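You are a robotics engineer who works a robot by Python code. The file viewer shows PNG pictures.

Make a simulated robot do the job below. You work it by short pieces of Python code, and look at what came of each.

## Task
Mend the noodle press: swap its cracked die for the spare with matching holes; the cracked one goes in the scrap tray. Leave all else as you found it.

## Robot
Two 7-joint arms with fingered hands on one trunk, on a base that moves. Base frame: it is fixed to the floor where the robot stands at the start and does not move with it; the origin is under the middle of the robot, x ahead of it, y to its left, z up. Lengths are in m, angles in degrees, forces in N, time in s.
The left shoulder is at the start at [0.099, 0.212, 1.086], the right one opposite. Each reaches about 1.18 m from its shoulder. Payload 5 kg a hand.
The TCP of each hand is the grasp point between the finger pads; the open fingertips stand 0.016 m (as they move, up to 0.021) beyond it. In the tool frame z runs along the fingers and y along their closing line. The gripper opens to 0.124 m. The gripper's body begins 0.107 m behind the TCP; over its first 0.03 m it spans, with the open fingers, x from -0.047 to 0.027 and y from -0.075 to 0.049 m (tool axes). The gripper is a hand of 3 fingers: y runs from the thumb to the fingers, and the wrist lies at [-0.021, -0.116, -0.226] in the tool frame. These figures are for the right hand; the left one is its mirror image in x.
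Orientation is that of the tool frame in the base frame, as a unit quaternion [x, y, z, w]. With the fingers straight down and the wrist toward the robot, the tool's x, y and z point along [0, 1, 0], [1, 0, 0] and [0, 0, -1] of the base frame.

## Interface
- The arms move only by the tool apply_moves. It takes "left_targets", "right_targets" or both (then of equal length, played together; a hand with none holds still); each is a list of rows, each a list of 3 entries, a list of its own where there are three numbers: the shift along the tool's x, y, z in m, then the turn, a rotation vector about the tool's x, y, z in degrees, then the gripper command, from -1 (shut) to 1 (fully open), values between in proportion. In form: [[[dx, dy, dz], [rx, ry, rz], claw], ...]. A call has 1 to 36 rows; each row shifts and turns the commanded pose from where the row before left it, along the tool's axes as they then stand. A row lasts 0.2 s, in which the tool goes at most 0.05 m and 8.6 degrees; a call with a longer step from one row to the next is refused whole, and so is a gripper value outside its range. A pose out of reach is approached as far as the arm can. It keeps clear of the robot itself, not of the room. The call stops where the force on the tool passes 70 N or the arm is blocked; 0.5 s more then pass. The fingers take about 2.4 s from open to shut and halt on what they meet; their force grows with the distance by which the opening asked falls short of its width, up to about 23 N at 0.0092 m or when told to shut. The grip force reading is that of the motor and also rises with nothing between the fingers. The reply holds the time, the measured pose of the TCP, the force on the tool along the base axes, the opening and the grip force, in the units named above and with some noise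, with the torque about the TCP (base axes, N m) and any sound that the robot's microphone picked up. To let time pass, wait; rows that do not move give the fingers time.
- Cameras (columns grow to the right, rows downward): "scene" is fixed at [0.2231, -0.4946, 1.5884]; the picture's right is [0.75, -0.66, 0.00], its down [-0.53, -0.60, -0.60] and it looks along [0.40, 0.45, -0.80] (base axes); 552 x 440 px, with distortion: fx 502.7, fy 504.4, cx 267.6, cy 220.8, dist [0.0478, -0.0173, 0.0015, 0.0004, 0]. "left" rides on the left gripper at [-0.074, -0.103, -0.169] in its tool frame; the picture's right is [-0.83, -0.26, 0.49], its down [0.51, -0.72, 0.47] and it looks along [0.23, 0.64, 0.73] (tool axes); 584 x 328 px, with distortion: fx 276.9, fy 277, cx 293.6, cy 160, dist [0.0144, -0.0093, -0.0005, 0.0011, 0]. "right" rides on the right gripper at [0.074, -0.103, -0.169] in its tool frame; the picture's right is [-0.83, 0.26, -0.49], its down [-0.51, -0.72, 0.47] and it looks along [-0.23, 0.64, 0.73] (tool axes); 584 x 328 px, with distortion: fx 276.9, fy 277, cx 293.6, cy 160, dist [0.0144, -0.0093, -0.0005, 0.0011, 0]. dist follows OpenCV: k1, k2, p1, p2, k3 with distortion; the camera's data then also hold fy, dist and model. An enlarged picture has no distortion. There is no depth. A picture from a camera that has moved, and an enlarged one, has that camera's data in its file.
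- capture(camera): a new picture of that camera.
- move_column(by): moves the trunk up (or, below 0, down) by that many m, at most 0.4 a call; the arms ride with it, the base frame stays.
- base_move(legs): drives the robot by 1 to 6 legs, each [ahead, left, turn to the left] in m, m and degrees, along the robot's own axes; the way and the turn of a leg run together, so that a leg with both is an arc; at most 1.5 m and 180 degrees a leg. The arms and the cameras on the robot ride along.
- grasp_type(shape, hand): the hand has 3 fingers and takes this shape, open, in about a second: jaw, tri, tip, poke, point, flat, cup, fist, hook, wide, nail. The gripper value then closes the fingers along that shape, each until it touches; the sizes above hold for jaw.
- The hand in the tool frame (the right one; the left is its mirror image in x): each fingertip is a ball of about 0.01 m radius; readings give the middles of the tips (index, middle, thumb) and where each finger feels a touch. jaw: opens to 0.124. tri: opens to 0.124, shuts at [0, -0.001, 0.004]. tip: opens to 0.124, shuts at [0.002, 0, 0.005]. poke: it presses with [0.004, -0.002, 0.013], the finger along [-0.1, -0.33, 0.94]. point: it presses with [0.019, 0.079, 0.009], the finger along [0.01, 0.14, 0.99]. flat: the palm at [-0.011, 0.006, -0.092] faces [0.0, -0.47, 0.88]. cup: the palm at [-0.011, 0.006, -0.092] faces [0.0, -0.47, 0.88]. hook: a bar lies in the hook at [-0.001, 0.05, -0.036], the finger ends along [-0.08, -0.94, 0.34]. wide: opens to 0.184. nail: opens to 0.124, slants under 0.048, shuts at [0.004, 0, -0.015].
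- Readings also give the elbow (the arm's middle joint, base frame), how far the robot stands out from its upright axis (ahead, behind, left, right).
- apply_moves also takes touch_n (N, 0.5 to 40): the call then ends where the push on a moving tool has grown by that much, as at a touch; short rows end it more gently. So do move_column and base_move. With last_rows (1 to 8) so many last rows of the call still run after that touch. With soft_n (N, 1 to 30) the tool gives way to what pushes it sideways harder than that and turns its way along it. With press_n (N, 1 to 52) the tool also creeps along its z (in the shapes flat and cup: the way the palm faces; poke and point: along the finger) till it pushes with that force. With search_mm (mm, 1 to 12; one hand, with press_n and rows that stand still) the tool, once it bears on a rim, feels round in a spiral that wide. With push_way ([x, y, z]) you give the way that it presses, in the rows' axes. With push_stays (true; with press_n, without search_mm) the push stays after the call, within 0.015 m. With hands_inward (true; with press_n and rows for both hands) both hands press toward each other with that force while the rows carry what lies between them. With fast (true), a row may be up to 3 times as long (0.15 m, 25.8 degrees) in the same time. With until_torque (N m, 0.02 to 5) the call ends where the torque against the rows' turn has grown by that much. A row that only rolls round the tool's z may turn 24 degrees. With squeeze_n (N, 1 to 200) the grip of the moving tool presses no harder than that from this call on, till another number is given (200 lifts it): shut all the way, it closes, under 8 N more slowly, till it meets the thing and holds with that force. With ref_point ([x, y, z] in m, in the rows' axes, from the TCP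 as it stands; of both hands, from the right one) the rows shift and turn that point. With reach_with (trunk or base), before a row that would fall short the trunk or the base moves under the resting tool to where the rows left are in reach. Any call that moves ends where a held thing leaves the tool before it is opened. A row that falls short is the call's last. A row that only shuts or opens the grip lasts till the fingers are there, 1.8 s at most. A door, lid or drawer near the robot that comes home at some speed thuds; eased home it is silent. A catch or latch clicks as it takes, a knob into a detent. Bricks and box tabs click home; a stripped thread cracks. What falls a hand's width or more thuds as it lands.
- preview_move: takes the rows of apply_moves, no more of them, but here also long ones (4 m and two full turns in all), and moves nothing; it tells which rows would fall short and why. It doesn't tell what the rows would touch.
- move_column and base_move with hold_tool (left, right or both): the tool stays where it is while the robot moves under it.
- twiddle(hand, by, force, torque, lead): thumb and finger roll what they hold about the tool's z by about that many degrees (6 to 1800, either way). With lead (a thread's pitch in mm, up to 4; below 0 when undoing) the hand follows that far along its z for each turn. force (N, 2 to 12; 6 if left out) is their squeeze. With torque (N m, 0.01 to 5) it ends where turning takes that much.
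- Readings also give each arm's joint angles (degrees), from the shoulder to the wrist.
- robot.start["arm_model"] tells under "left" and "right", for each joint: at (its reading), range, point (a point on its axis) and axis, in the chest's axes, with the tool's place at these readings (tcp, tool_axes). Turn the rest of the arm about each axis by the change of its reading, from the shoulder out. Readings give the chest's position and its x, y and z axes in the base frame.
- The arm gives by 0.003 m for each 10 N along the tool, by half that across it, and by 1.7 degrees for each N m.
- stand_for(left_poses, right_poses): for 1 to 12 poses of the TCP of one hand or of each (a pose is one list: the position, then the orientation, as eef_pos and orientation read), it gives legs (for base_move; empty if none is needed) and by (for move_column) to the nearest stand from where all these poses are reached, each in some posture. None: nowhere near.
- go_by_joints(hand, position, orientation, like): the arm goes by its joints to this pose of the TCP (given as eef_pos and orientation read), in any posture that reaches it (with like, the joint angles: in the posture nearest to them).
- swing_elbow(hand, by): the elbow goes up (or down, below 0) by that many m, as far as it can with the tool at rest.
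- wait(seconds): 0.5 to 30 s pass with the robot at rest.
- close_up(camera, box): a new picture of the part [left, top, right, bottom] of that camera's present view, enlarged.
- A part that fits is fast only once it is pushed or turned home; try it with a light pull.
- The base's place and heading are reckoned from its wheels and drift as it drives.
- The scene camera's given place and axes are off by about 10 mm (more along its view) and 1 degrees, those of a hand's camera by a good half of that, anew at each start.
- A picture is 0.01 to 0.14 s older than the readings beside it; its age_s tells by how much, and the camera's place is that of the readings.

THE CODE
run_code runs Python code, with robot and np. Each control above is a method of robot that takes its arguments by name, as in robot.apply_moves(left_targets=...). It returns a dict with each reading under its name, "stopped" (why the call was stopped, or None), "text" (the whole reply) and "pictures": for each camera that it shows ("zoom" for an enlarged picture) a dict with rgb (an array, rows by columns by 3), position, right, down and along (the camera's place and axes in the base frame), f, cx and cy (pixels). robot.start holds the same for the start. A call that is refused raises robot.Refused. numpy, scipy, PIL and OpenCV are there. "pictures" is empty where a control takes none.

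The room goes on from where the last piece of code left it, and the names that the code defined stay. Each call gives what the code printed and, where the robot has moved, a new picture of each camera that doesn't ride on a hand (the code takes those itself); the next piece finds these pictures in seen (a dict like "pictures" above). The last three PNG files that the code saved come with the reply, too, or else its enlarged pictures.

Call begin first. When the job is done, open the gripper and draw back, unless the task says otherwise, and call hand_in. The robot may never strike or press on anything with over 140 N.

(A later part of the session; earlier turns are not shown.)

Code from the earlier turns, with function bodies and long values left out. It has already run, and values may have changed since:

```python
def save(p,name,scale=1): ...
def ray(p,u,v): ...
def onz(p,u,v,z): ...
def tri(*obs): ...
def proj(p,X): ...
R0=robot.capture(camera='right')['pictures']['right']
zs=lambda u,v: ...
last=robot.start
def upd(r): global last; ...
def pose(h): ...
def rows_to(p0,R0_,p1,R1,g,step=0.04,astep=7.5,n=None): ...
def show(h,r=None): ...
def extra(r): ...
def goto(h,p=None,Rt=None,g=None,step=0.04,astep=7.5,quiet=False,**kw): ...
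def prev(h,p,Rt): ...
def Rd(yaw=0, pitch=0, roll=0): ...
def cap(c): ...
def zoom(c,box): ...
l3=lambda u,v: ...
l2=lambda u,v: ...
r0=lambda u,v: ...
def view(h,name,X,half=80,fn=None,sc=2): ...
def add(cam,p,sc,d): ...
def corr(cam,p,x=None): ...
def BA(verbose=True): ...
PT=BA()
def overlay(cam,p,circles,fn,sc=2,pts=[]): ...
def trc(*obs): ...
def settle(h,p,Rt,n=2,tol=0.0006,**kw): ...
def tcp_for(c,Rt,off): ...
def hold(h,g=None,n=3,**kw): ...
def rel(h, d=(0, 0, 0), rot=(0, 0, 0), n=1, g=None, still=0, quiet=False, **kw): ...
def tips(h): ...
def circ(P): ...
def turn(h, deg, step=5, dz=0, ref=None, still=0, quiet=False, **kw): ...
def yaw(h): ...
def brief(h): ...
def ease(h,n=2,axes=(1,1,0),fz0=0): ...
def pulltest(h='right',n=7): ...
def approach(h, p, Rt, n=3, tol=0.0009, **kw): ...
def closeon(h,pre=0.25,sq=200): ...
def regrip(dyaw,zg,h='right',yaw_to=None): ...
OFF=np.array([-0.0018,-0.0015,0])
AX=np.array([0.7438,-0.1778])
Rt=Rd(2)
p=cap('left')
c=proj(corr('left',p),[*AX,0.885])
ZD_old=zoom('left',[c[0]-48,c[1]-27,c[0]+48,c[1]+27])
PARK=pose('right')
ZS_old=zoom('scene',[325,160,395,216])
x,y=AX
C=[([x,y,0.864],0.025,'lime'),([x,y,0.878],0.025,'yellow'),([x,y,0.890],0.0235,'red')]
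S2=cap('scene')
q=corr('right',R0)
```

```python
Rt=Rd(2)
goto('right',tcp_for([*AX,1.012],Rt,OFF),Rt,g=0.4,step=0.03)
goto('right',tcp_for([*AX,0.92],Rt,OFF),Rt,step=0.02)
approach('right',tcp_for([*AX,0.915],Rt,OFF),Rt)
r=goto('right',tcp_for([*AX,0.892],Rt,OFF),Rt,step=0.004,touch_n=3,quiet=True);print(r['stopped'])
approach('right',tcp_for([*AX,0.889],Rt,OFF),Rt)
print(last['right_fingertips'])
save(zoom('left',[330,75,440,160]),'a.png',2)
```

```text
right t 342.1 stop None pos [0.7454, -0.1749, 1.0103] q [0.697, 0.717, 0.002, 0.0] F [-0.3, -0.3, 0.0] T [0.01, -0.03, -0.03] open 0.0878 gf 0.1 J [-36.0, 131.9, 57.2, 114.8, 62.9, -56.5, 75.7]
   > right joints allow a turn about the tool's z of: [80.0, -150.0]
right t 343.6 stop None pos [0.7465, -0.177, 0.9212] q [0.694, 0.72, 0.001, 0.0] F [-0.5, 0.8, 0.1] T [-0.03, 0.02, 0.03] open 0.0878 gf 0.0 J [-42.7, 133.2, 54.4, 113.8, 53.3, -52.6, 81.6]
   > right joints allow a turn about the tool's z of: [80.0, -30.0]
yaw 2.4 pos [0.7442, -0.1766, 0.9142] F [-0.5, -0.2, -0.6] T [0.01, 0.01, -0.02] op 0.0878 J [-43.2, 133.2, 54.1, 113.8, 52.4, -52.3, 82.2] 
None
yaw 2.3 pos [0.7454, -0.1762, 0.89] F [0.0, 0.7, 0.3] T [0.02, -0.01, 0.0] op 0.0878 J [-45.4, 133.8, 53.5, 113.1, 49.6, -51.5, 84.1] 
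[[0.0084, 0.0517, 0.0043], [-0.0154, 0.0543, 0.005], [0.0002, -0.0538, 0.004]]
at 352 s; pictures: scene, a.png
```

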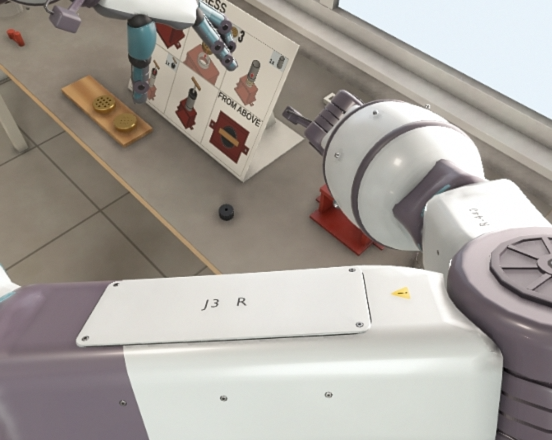

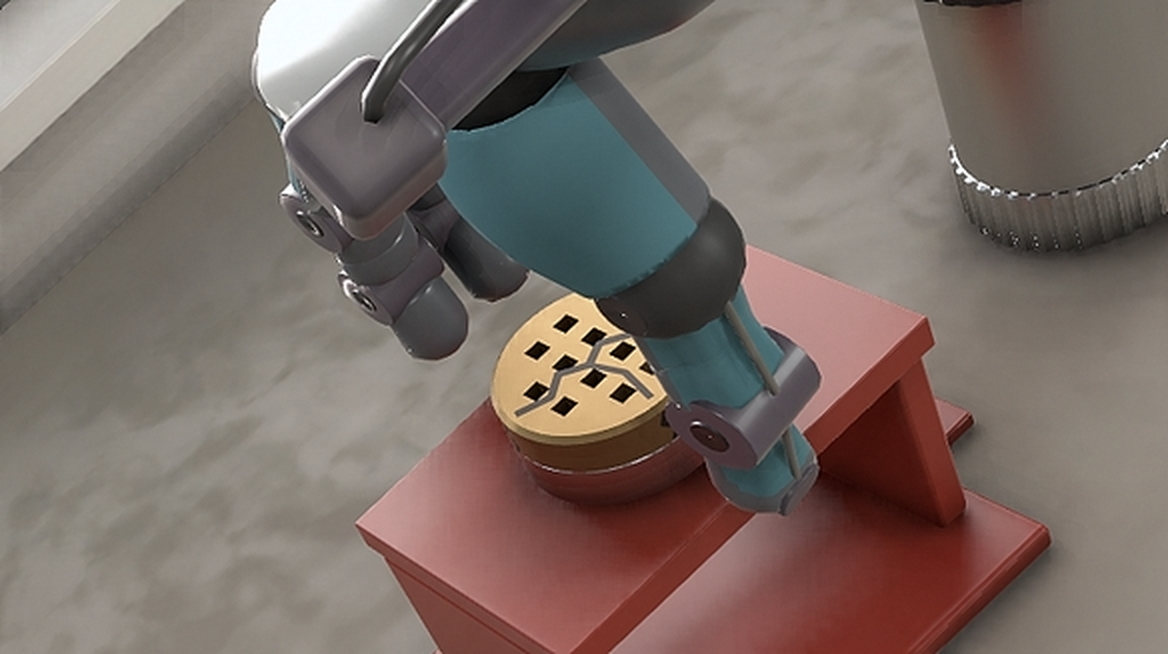

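```python
rel('right',[0,0,-0.001],still=3,quiet=True);brief('right')
closeon('right',pre=0.05,sq=12);print(circ(tips('right')),tips('right'))
DIEPOSE=pose('right')
save(zoom('left',[330,75,440,160]),'a.png',2)
r=rel('right',[0,0,0.03],n=15,touch_n=6,still=2)
save(zoom('left',[330,75,440,160]),'b.png',2)
```

```text
yaw 2.3 pos [0.7439, -0.176, 0.8889] F [-0.1, 0.5, 0.5] T [0.0, 0.01, 0.03] op 0.0878 J [-45.4, 133.8, 53.5, 113.1, 49.5, -51.4, 84.2] 
yaw 2.3 pos [0.7442, -0.1762, 0.8888] F [-0.5, -1.2, -0.3] T [0.04, 0.01, -0.03] op 0.0445 J [-45.5, 133.8, 53.5, 113.0, 49.5, -51.4, 84.2] 
yaw 2.3 pos [0.7457, -0.1753, 0.8887] F [0.8, -0.7, 0.1] T [-0.01, -0.09, -0.02] op 0.0421 J [-45.5, 133.8, 53.5, 113.0, 49.4, -51.4, 84.3] 
[[0.0085, 0.0294, 0.0049], [-0.0166, 0.0278, 0.0057], [0.0008, -0.0363, 0.0044]] [[0.0072, 0.0217, 0.0051], [-0.0119, 0.0224, 0.0047], [-0.0015, -0.0278, 0.0034]] 12.3
(array([ 0.7431, -0.1775]), np.float64(0.0337576305894074)) [[ 0.7747 -0.1656  0.8839]
 [ 0.7741 -0.1908  0.883 ]
 [ 0.7094 -0.1759  0.8842]]
right t 361.8 stop None pos [0.7453, -0.1772, 0.9181] q [0.693, 0.721, 0.0, -0.001] F [0.6, -0.4, -1.7] T [0.02, -0.07, 0.05] open 0.0418 gf 12.4 J [-43.4, 133.2, 54.2, 113.7, 52.6, -52.3, 82.0]
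   > right_touch: [[0.0071, 0.0225, 0.0045], [-0.0119, 0.022, 0.0052], [-0.0003, -0.0277, 0.0039]]
   > right joints allow a turn about the tool's z of: [80.0, -30.0]
at 362 s; pictures: scene, a.png, b.png
```

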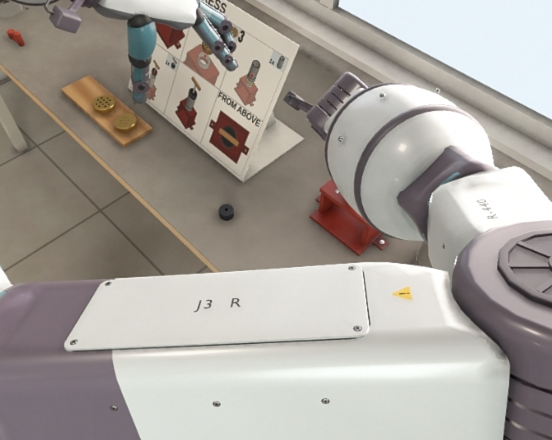

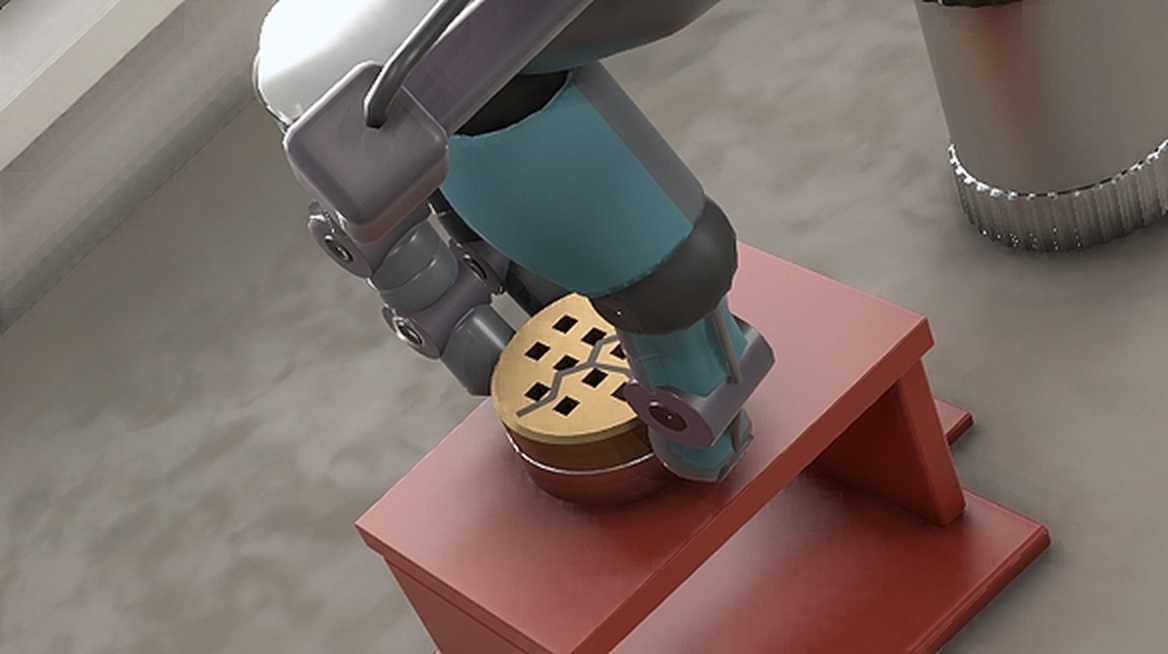

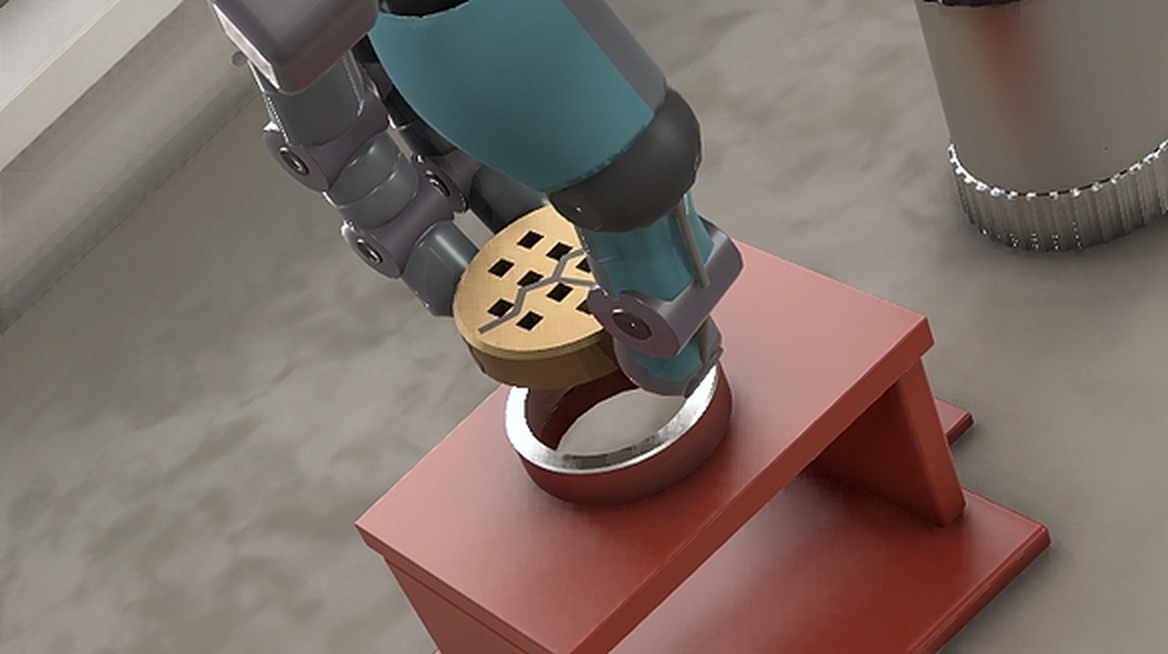

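```python
goto('right',[0.745,-0.177,0.96],Rd(2),step=0.015)
goto('right',[0.60,-0.22,0.96],Rd(2),step=0.015)
goto('right',[0.57,-0.36,0.93],Rd(30),step=0.015,astep=4)
print(last['right_elbow'])
ZT=zoom('left',[490,60,584,175]);save(ZT,'a.png',2)
ZTs=zoom('scene',[310,295,420,390]);save(ZTs,'b.png',2)
save(cap('right'),'c.png',2)
```

```text
right t 362.9 stop None pos [0.7438, -0.1781, 0.9598] q [0.697, 0.717, 0.001, 0.0] F [-0.4, -0.3, -2.5] T [-0.01, -0.06, -0.02] open 0.0418 gf 12.5 J [-40.1, 132.3, 55.4, 114.7, 57.2, -54.3, 79.3]
   > right_touch: [[0.0068, 0.0218, 0.0048], [-0.0125, 0.0221, 0.005], [-0.0002, -0.0283, 0.0041]]
   > right joints allow a turn about the tool's z of: [80.0, -150.0]
right t 365.3 stop None pos [0.6009, -0.219, 0.961] q [0.694, 0.72, 0.001, -0.002] F [0.1, -0.3, -1.9] T [-0.02, -0.03, -0.01] open 0.041 gf 12.3 J [-36.3, 117.5, 52.3, 135.2, 49.7, -61.6, 82.8]
   > right_touch: [[0.0068, 0.0222, 0.0045], [-0.011, 0.0208, 0.0052], [-0.0011, -0.0285, 0.0039]]
   > right joints allow a turn about the tool's z of: [100.0, -240.0]
right t 367.7 stop None pos [0.5694, -0.3598, 0.9307] q [0.502, 0.865, 0.0, 0.0] F [0.2, -0.4, -1.5] T [0.03, 0.01, 0.0] open 0.041 gf 12.2 J [-30.4, 92.5, 46.0, 127.7, 74.6, -43.6, 15.1]
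   > right_touch: [[0.0069, 0.0224, 0.005], [-0.0109, 0.0213, 0.0048], [-0.0002, -0.028, 0.0034]]
   > right joints allow a turn about the tool's z of: [140.0, -190.0]
[0.1254, -0.6915, 1.24]
at 368 s; pictures: scene, a.png, b.png, c.png
```

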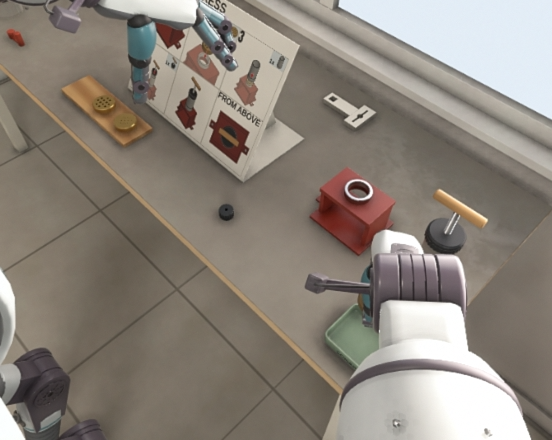

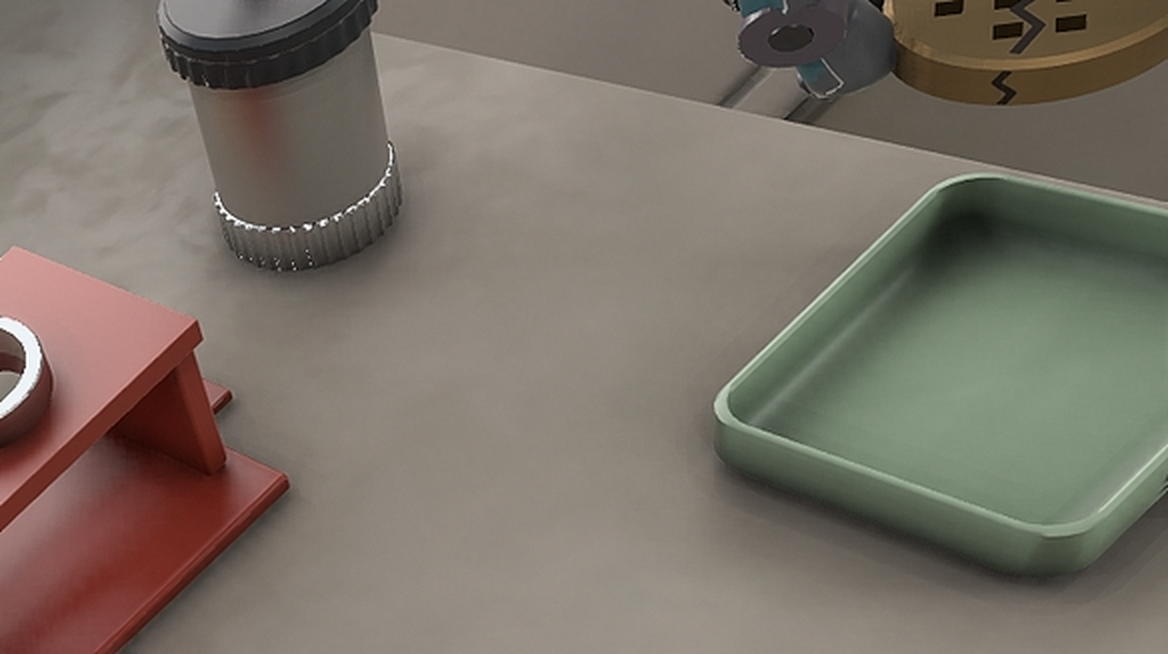

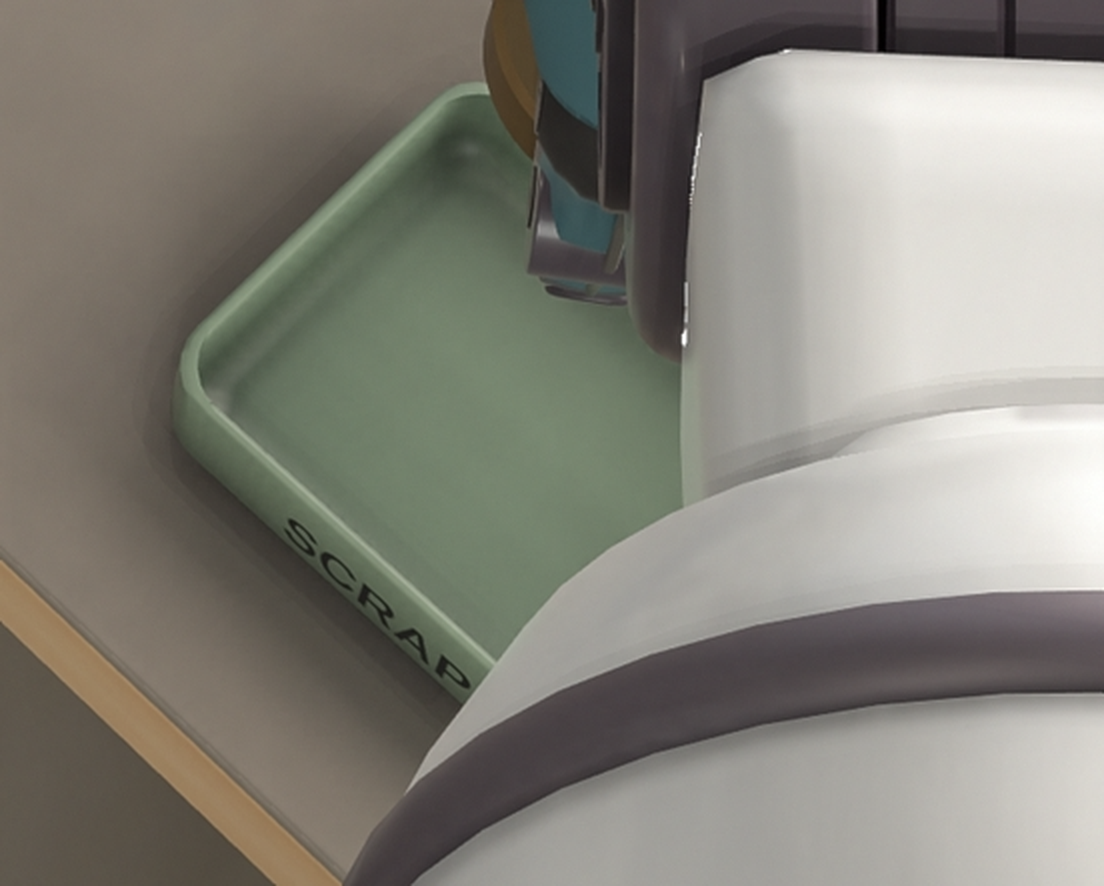

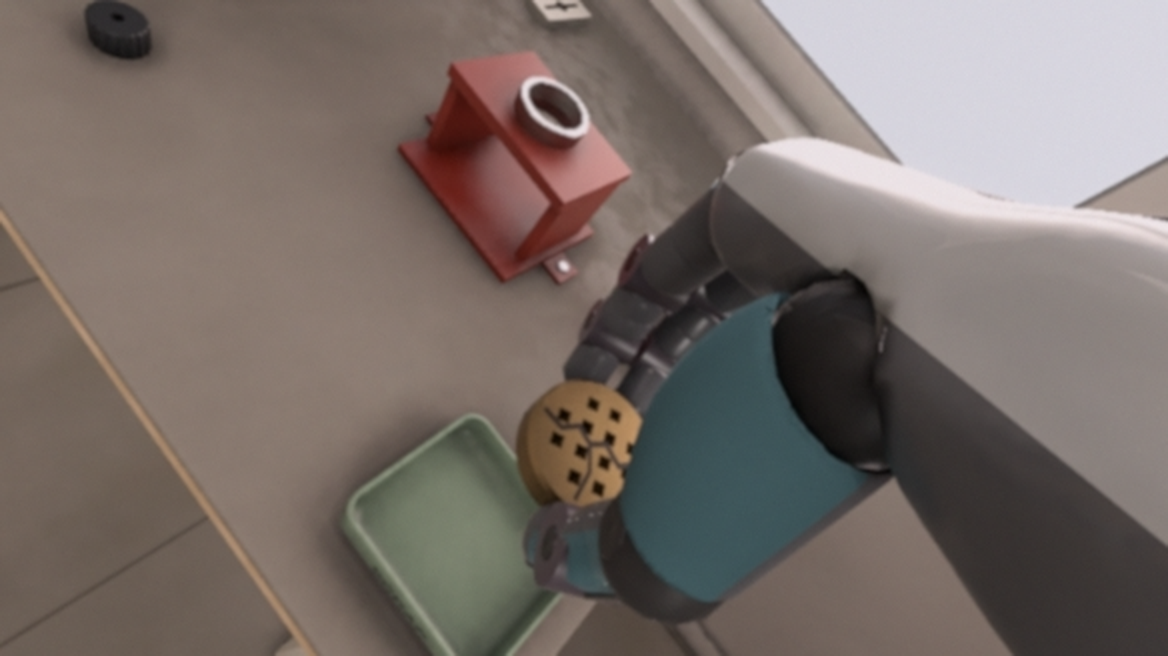

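```python
for cam,p,pts in [('left',ZT,[(714,405),(975,174),(1045,536)]),('scene',ZTs,[(181,365),(465,84)])]:
    q=corr(cam,p);print(cam,[onz(q,u/2,v/2,0.802) for u,v in pts])
TR=np.array([0.564,-0.375])
Rt=Rd(80);offd=np.array([-0.002,-0.003,0])
prev('right',tcp_for([*TR,0.80],Rt,offd),Rt)
goto('right',tcp_for([*TR,0.90],Rt,offd),Rt,step=0.015,astep=4)
goto('right',tcp_for([*TR,0.835],Rt,offd),Rt,step=0.015,astep=4)
approach('right',tcp_for([*TR,0.83],Rt,offd),Rt)
print(last['right_elbow'])
save(zoom('left',[490,60,584,175]),'a.png',2)
save(zoom('scene',[310,295,420,390]),'b.png',2)
```

```text
left [array([ 0.607 , -0.3207,  0.802 ]), array([ 0.6085, -0.423 ,  0.802 ]), array([ 0.5252, -0.3209,  0.802 ])]
scene [array([ 0.5218, -0.3218,  0.802 ]), array([ 0.6023, -0.3173,  0.802 ])]
every row is in reach
right fingertips at the last pose, as now bent (base frame): [[0.56, -0.342, 0.794], [0.583, -0.347, 0.794], [0.556, -0.407, 0.795]]
right t 370.7 stop None pos [0.5631, -0.3697, 0.9007] q [0.088, 0.996, 0.0, 0.001] F [0.1, 0.1, -0.9] T [0.02, -0.03, 0.01] open 0.041 gf 12.3 J [-35.4, 101.1, 45.3, 112.1, 123.5, -50.7, -66.4]
   > right_touch: [[0.0066, 0.0218, 0.0056], [-0.011, 0.0216, 0.0047], [-0.0013, -0.0276, 0.0041]]
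   > right joints allow a turn about the tool's z of: [190.0, -140.0]
right t 372.2 stop None pos [0.563, -0.3728, 0.8338] q [0.085, 0.996, -0.002, -0.001] F [0.2, -0.8, -2.0] T [0.03, 0.01, -0.01] open 0.041 gf 12.5 J [-41.6, 104.0, 43.0, 109.4, 125.5, -44.1, -72.4]
   > right_touch: [[0.0063, 0.0223, 0.0056], [-0.0112, 0.0218, 0.0053], [-0.0015, -0.028, 0.0031]]
   > right joints allow a turn about the tool's z of: [190.0, -140.0]
yaw 80.2 pos [0.5638, -0.3719, 0.8302] F [0.0, -0.1, -1.6] T [0.03, 0.02, -0.02] op 0.0404 J [-42.5, 104.3, 43.3, 108.9, 126.8, -43.6, -73.7] 
[0.2197, -0.6669, 1.2615]
at 376 s; pictures: scene, a.png, b.png
```

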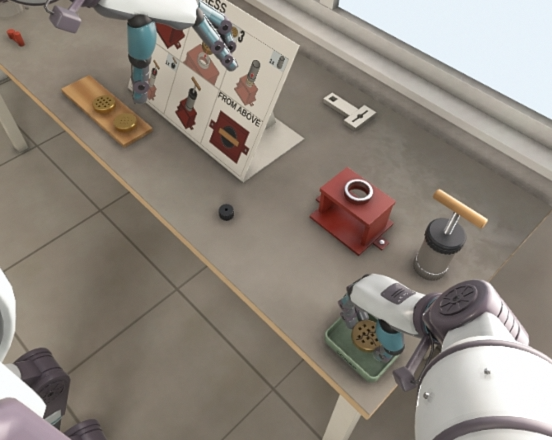

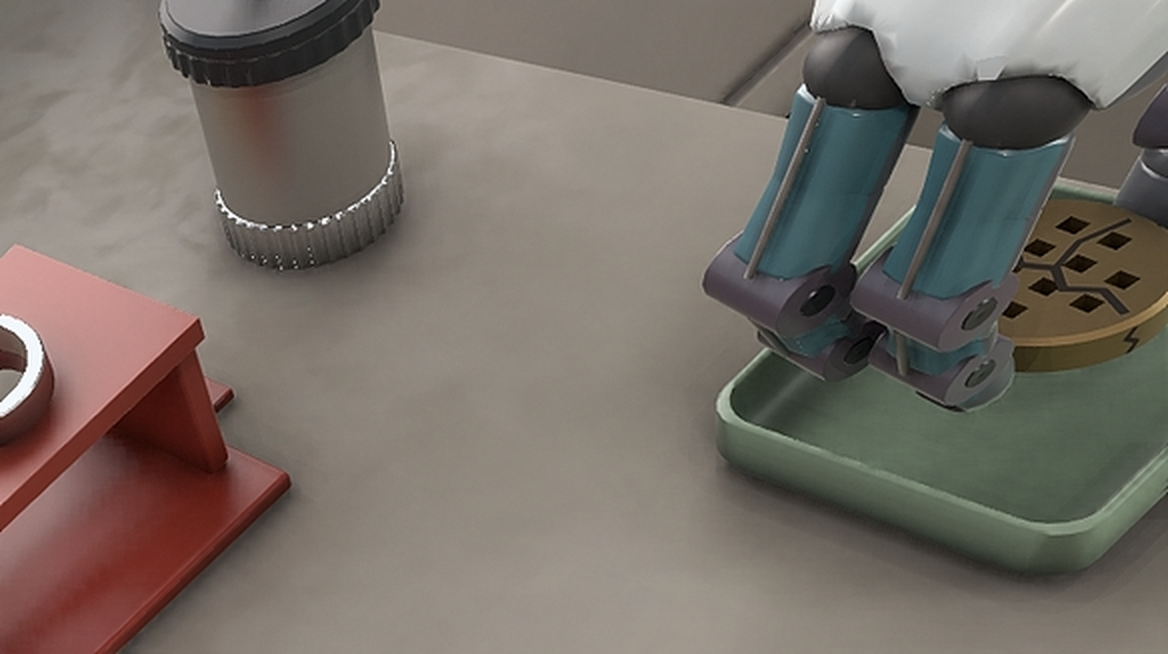

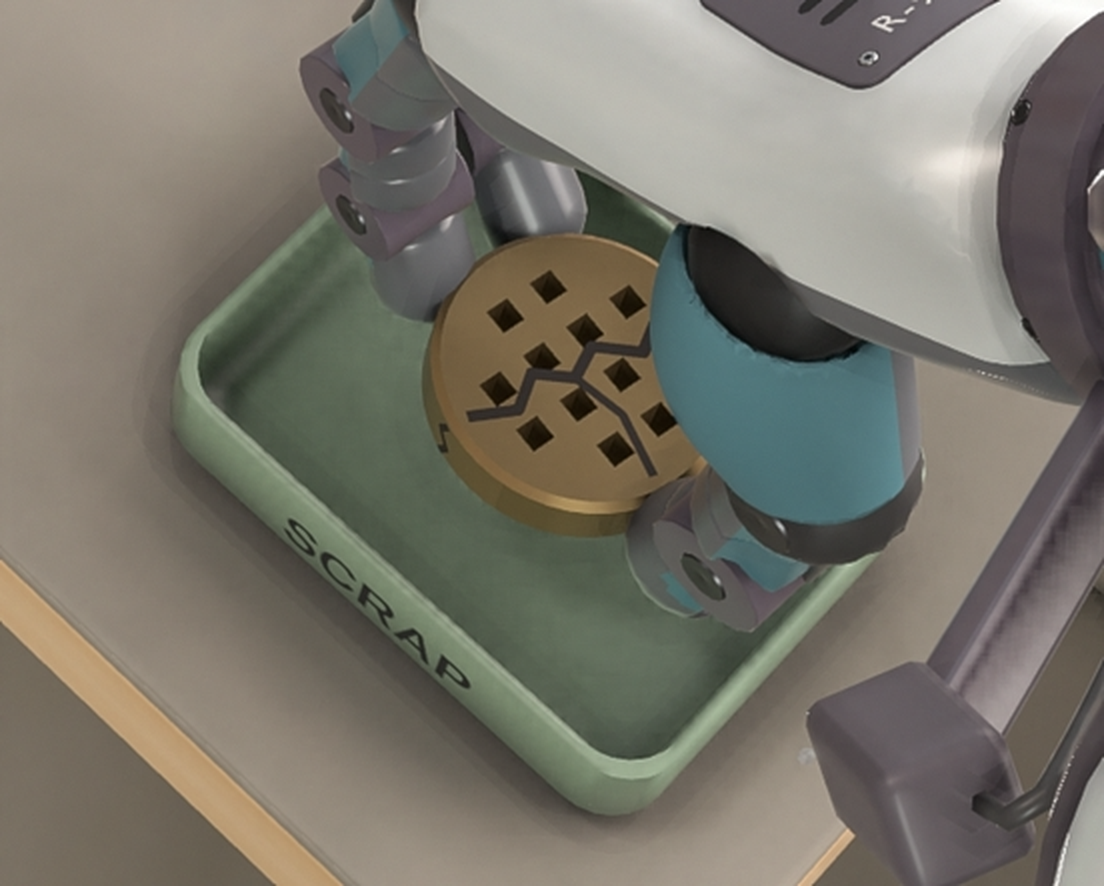

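```python
r=rel('right',[0,0,-0.036],n=24,touch_n=2.5)
upd(robot.wait(seconds=0.6));brief('right')
save(zoom('scene',[310,295,420,390]),'a.png',2)
```

```text
right t 380.5 stop stopped in row 21 (right hand): the force on the tool changed by as much as was asked; the commanded pose now lies on the row's line, as far along as the tool got pos [0.5632, -0.37, 0.7998] q [0.085, 0.996, 0.004, -0.002] F [-0.3, -0.3, -2.0] T [0.03, 0.02, 0.01] open 0.0413 gf 12.1 J [-45.9, 106.0, 43.0, 107.4, 128.5, -40.5, -76.6]
   > right_touch: [[0.0073, 0.0216, 0.0051], [-0.0107, 0.0211, 0.0055], [-0.0005, -0.0284, 0.0049]]
   > right joints allow a turn about the tool's z of: [30.0, -140.0]
   > stopped in row 21 (right hand): the force on the tool changed by as much as was asked; the commanded pose now lies on the row's line, as far along as the tool got
yaw 80.2 pos [0.5633, -0.37, 0.7999] F [0.1, -0.6, -0.9] T [-0.01, 0.05, -0.04] op 0.0411 J [-45.9, 106.0, 43.0, 107.4, 128.5, -40.6, -76.6]
at 381 s; pictures: scene, a.png
```

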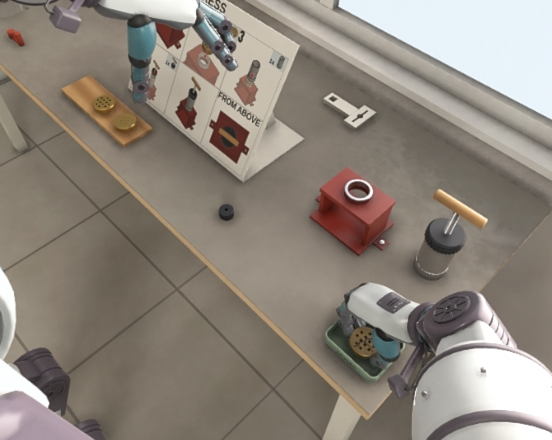

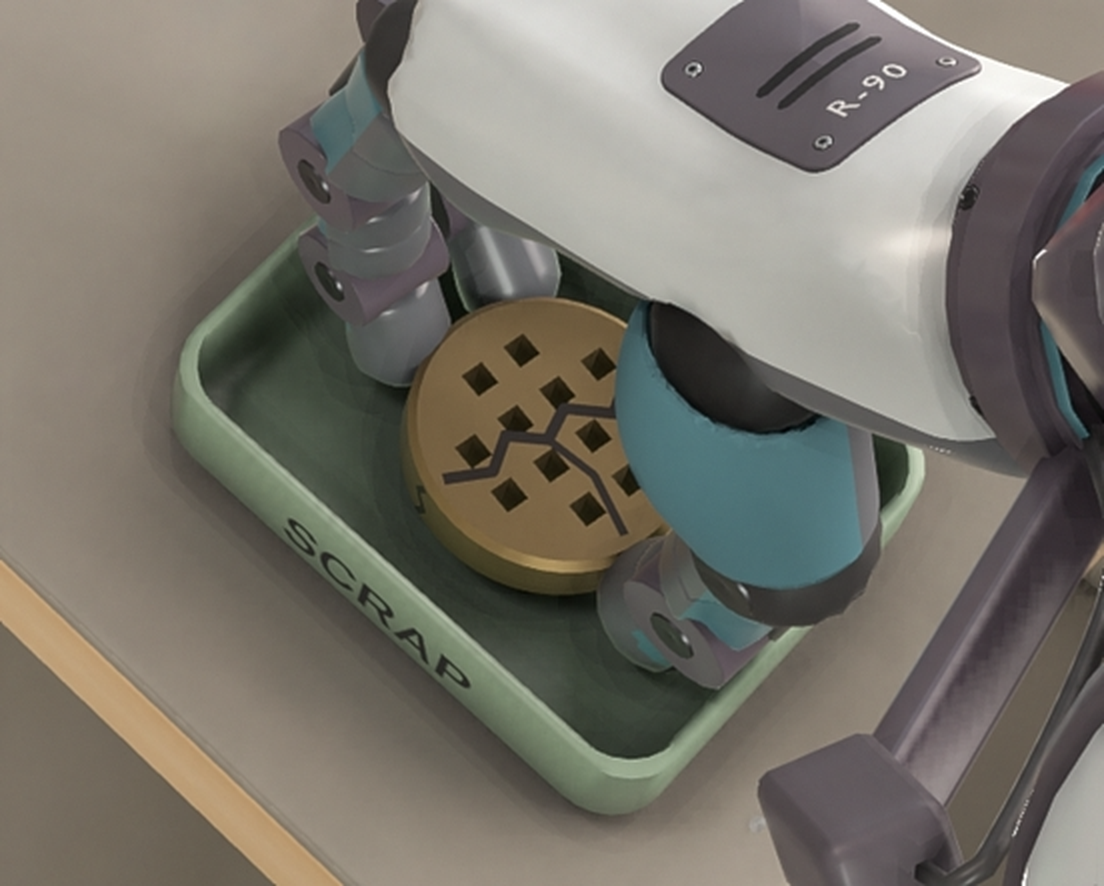

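```python
hold('right',-0.145,5);print(last['right_fingertips'])
r=rel('right',[0,0,0.04],n=13,touch_n=4,still=1)
save(zoom('scene',[310,295,420,390]),'a.png',2)
```

```text
right t 383.6 stop None pos [0.5638, -0.3691, 0.8025] q [0.087, 0.996, 0.006, -0.001] F [0.1, 0.3, 4.0] T [0.09, -0.07, -0.04] open 0.0513 gf 0.1 J [-45.8, 105.9, 43.0, 107.4, 128.6, -40.5, -76.6]
   > right_touch: [-, [-0.0129, 0.0579, -0.0019], [-0.0017, -0.0537, -0.0036]]
   > right joints allow a turn about the tool's z of: [30.0, -140.0]
[[0.0095, 0.035, 0.005], [-0.0148, 0.0322, 0.0055], [0.0001, -0.0399, 0.0037]]
right t 386.5 stop None pos [0.5629, -0.371, 0.8408] q [0.086, 0.996, 0.005, 0.0] F [-0.2, -0.1, -0.1] T [0.02, 0.04, -0.01] open 0.0538 gf 0.0 J [-40.9, 103.9, 43.0, 109.5, 126.4, -44.5, -72.6]
   > right joints allow a turn about the tool's z of: [190.0, -140.0]
at 387 s; pictures: scene, a.png
```

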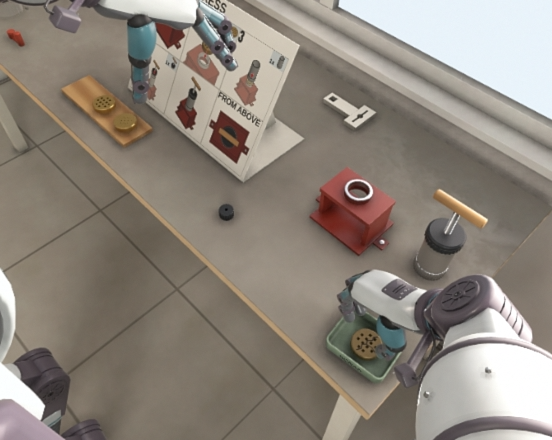

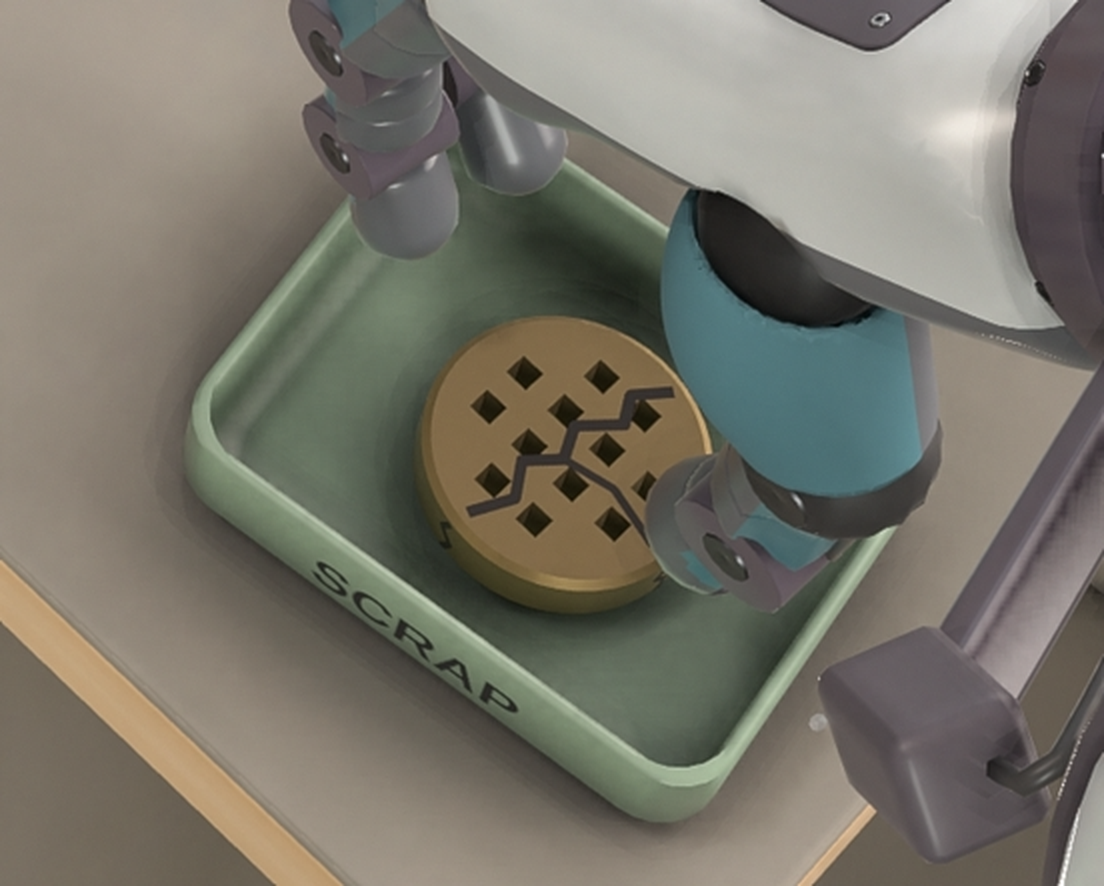

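```python
goto('right',[0.565,-0.38,0.95],Rd(80),step=0.03)
goto('right',[0.60,-0.42,1.0],Rd(25,5),g=0.9)
print(last['right_elbow'])
D1=PT['d1'].copy();print(D1)
prev('left',[0.538,0.426,1.0],Rd(0))
goto('left',[0.545,0.20,1.11],Rd(0),g=0.25)
goto('left',[0.53,0.46,1.02],Rd(0))
print(last['left_elbow'])
p=cap('left');save(p,'a.png',2)
```

```text
right t 387.9 stop None pos [0.5658, -0.3793, 0.9513] q [0.085, 0.996, -0.001, -0.002] F [0.3, -0.4, -0.3] T [-0.01, 0.02, 0.02] open 0.0538 gf 0.1 J [-28.9, 99.9, 45.2, 112.0, 124.4, -56.9, -64.1]
   > right joints allow a turn about the tool's z of: [190.0, -140.0]
right t 390.7 stop None pos [0.5998, -0.4206, 0.9989] q [0.538, 0.842, 0.038, 0.024] F [-0.6, 0.5, -0.4] T [0.01, -0.02, 0.01] open 0.1155 gf 0.1 J [-19.5, 86.5, 45.6, 123.2, 81.9, -48.2, 7.8]
   > right joints allow a turn about the tool's z of: [140.0, -190.0]
[0.084, -0.6887, 1.2129]
[0.5382 0.4264 0.806 ]
left hand would fall short: row 1, 2, 3, 4, 5 (row 1: joint 4 at its end (1 is at the shoulder); short by 0.035 m and 1.0 degrees; another posture of the arm reaches the last pose; with reach_with the robot looks for a place from which the rows are in reach)
left fingertips at the last pose, as now bent (base frame): [[0.609, 0.417, 0.996], [0.61, 0.442, 0.995], [0.466, 0.426, 0.998]]
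left t 392.3 stop None pos [0.5451, 0.2, 1.1109] q [0.707, 0.708, 0.0, 0.002] F [0.1, -1.0, 0.2] T [0.04, -0.01, -0.02] open 0.075 gf 0.1 J [100.1, 62.6, -53.5, 141.8, 65.2, -98.6, 69.7]
   > left joints allow a turn about the tool's z of: [240.0, -100.0]
left t 394.4 stop None pos [0.529, 0.4604, 1.0185] q [0.707, 0.707, 0.0, 0.0] F [0.1, -0.2, -0.1] T [0.0, -0.02, 0.03] open 0.0776 gf 0.1 J [85.9, 102.3, -60.8, 132.8, 70.2, -54.0, 40.7]
   > left joints allow a turn about the tool's z of: [210.0, -70.0]
[0.0238, 0.6841, 1.2901]
at 394 s; pictures: scene, a.png
```

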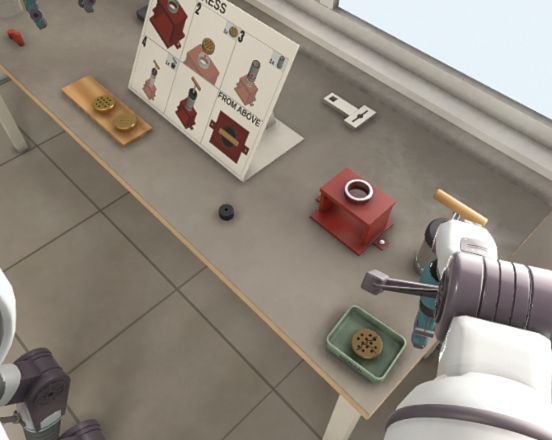

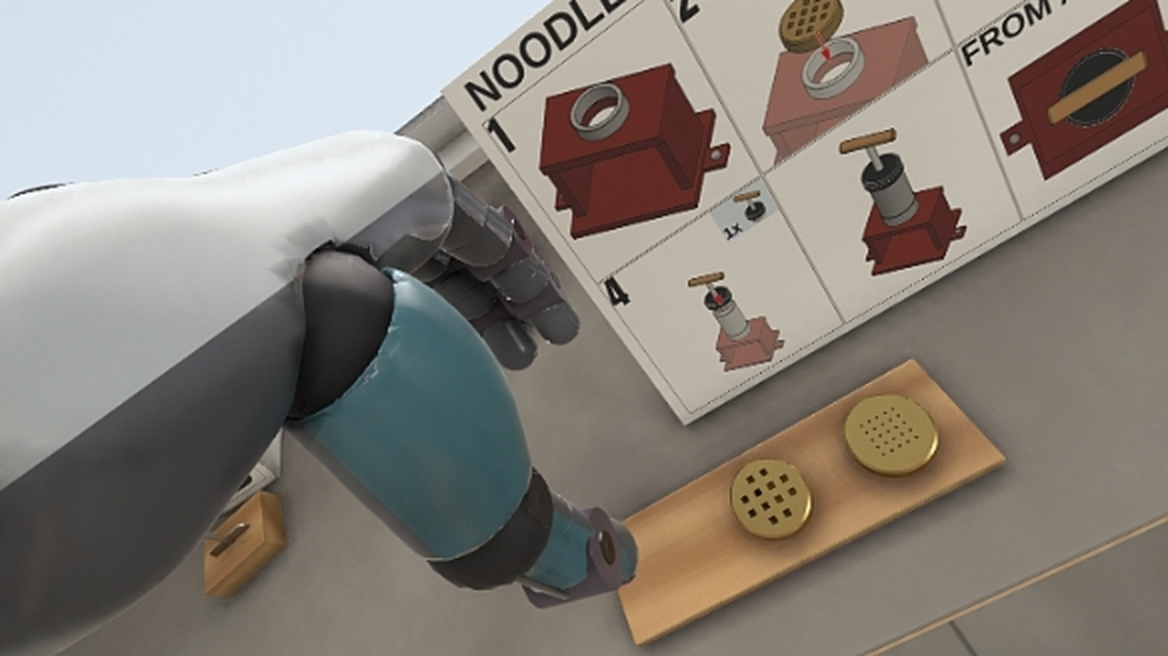

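```python
za=view('left','d1a',D1,30,'a.png')
goto('left',[0.53,0.46,0.88],Rd(0),step=0.03)
zb=view('left','d1b',D1,45,'b.png')
print(last['left_elbow'])
ZS_d=zoom('scene',[80,85,140,135]);save(ZS_d,'c.png',2)
```

```text
left t 396.4 stop None pos [0.5315, 0.46, 0.8819] q [0.707, 0.707, -0.001, 0.0] F [0.2, -0.7, 0.4] T [-0.02, 0.03, 0.0] open 0.0777 gf 0.1 J [76.5, 97.8, -71.2, 130.2, 48.6, -42.7, 53.0]
   > left joints allow a turn about the tool's z of: [210.0, -120.0]
[0.0582, 0.6908, 1.2669]
at 397 s; pictures: scene, a.png, b.png, c.png
```

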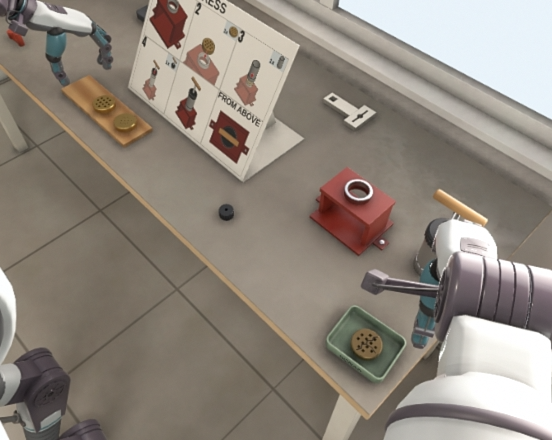

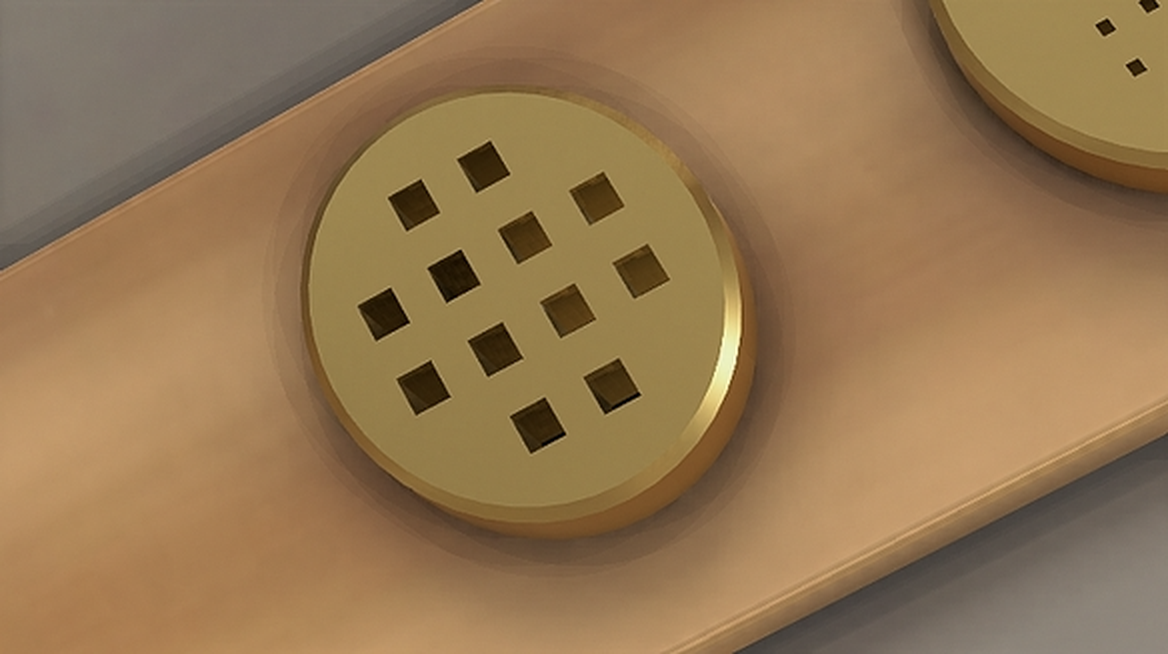

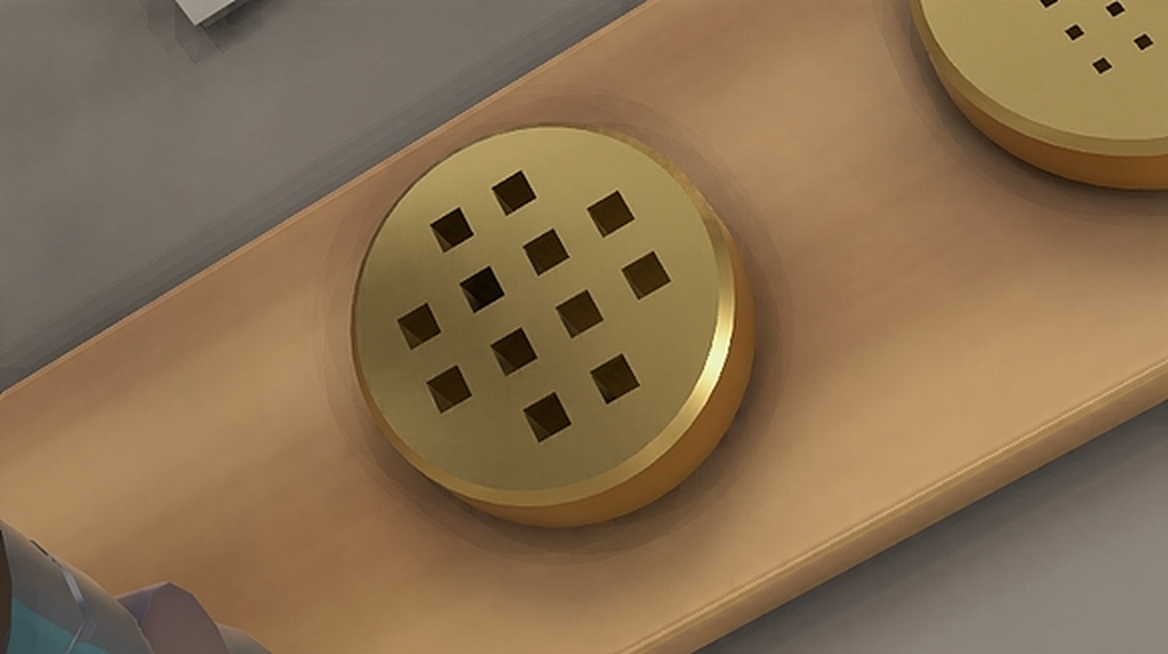

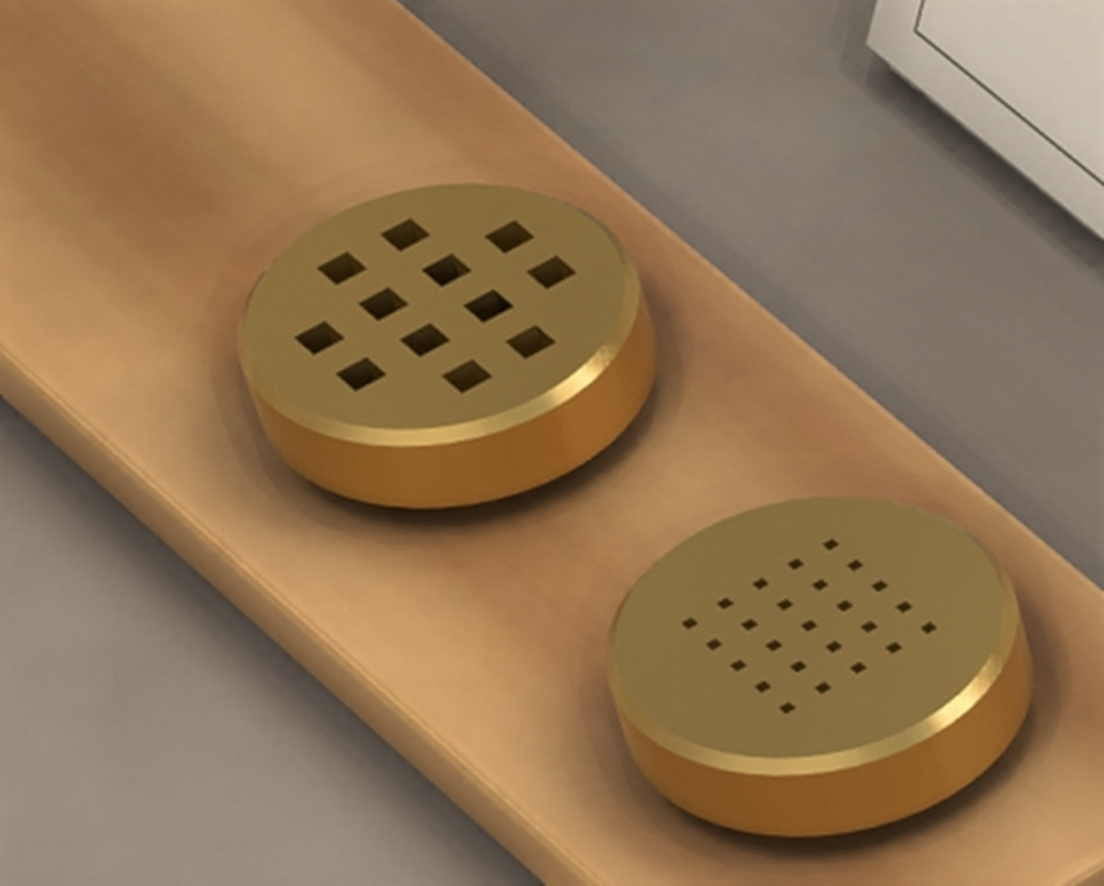

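```python
X,e=trc(('left',za,2,511,292),('left',zb,2,530,300),('scene',ZS_d,2,436,304));print(X,e)
print(trc(('left',za,2,511,292),('left',zb,2,530,300)),trc(('left',zb,2,530,300),('scene',ZS_d,2,436,304)))
q=corr('left',zb);print([onz(q,530/2,300/2,z) for z in(0.805,0.808,0.811)])
print('hole pitch',np.linalg.norm(onz(q,419/2,326/2,X[2])-onz(q,611/2,213/2,X[2]))/3)
q=corr('scene',ZS_old);print('old pitch',np.linalg.norm(onz(q,424/2,354/2,0.89)-onz(q,618/2,493/2,0.89))/3)
OFFL=np.array([0.002,-0.002,0])
Rt=Rd(0)
goto('left',tcp_for([X[0],X[1],0.85],Rt,OFFL),Rt,step=0.02)
approach('left',tcp_for([X[0],X[1],0.835],Rt,OFFL),Rt)
save(zoom('scene',[60,60,170,150]),'c.png',2);zc=view('left','d1c',X,70,'b.png')
```

```text
[0.5378 0.4259 0.8073] [0.0002, 0.0004, 0.0006]
(array([0.5376, 0.4259, 0.8068]), [0.0001, 0.0001]) (array([0.538 , 0.4261, 0.8071]), [0.0005, 0.0005])
[array([0.5384, 0.4263, 0.805 ]), array([0.5369, 0.4258, 0.808 ]), array([0.5355, 0.4252, 0.811 ])]
hole pitch 0.009932015777528284
old pitch 0.009806634982764144
left t 397.9 stop None pos [0.5406, 0.4241, 0.8482] q [0.707, 0.707, -0.001, -0.001] F [0.0, 0.6, 0.0] T [-0.01, 0.02, 0.0] open 0.0777 gf 0.0 J [74.9, 92.3, -72.4, 130.5, 40.9, -45.9, 59.7]
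   > left joints allow a turn about the tool's z of: [220.0, -120.0]
yaw -0.0 pos [0.539, 0.4234, 0.8348] F [-0.4, -0.3, -0.7] T [-0.01, -0.01, -0.01] op 0.0777 J [73.7, 91.8, -73.2, 130.2, 37.3, -44.8, 62.1]
at 402 s; pictures: scene, c.png, b.png
```

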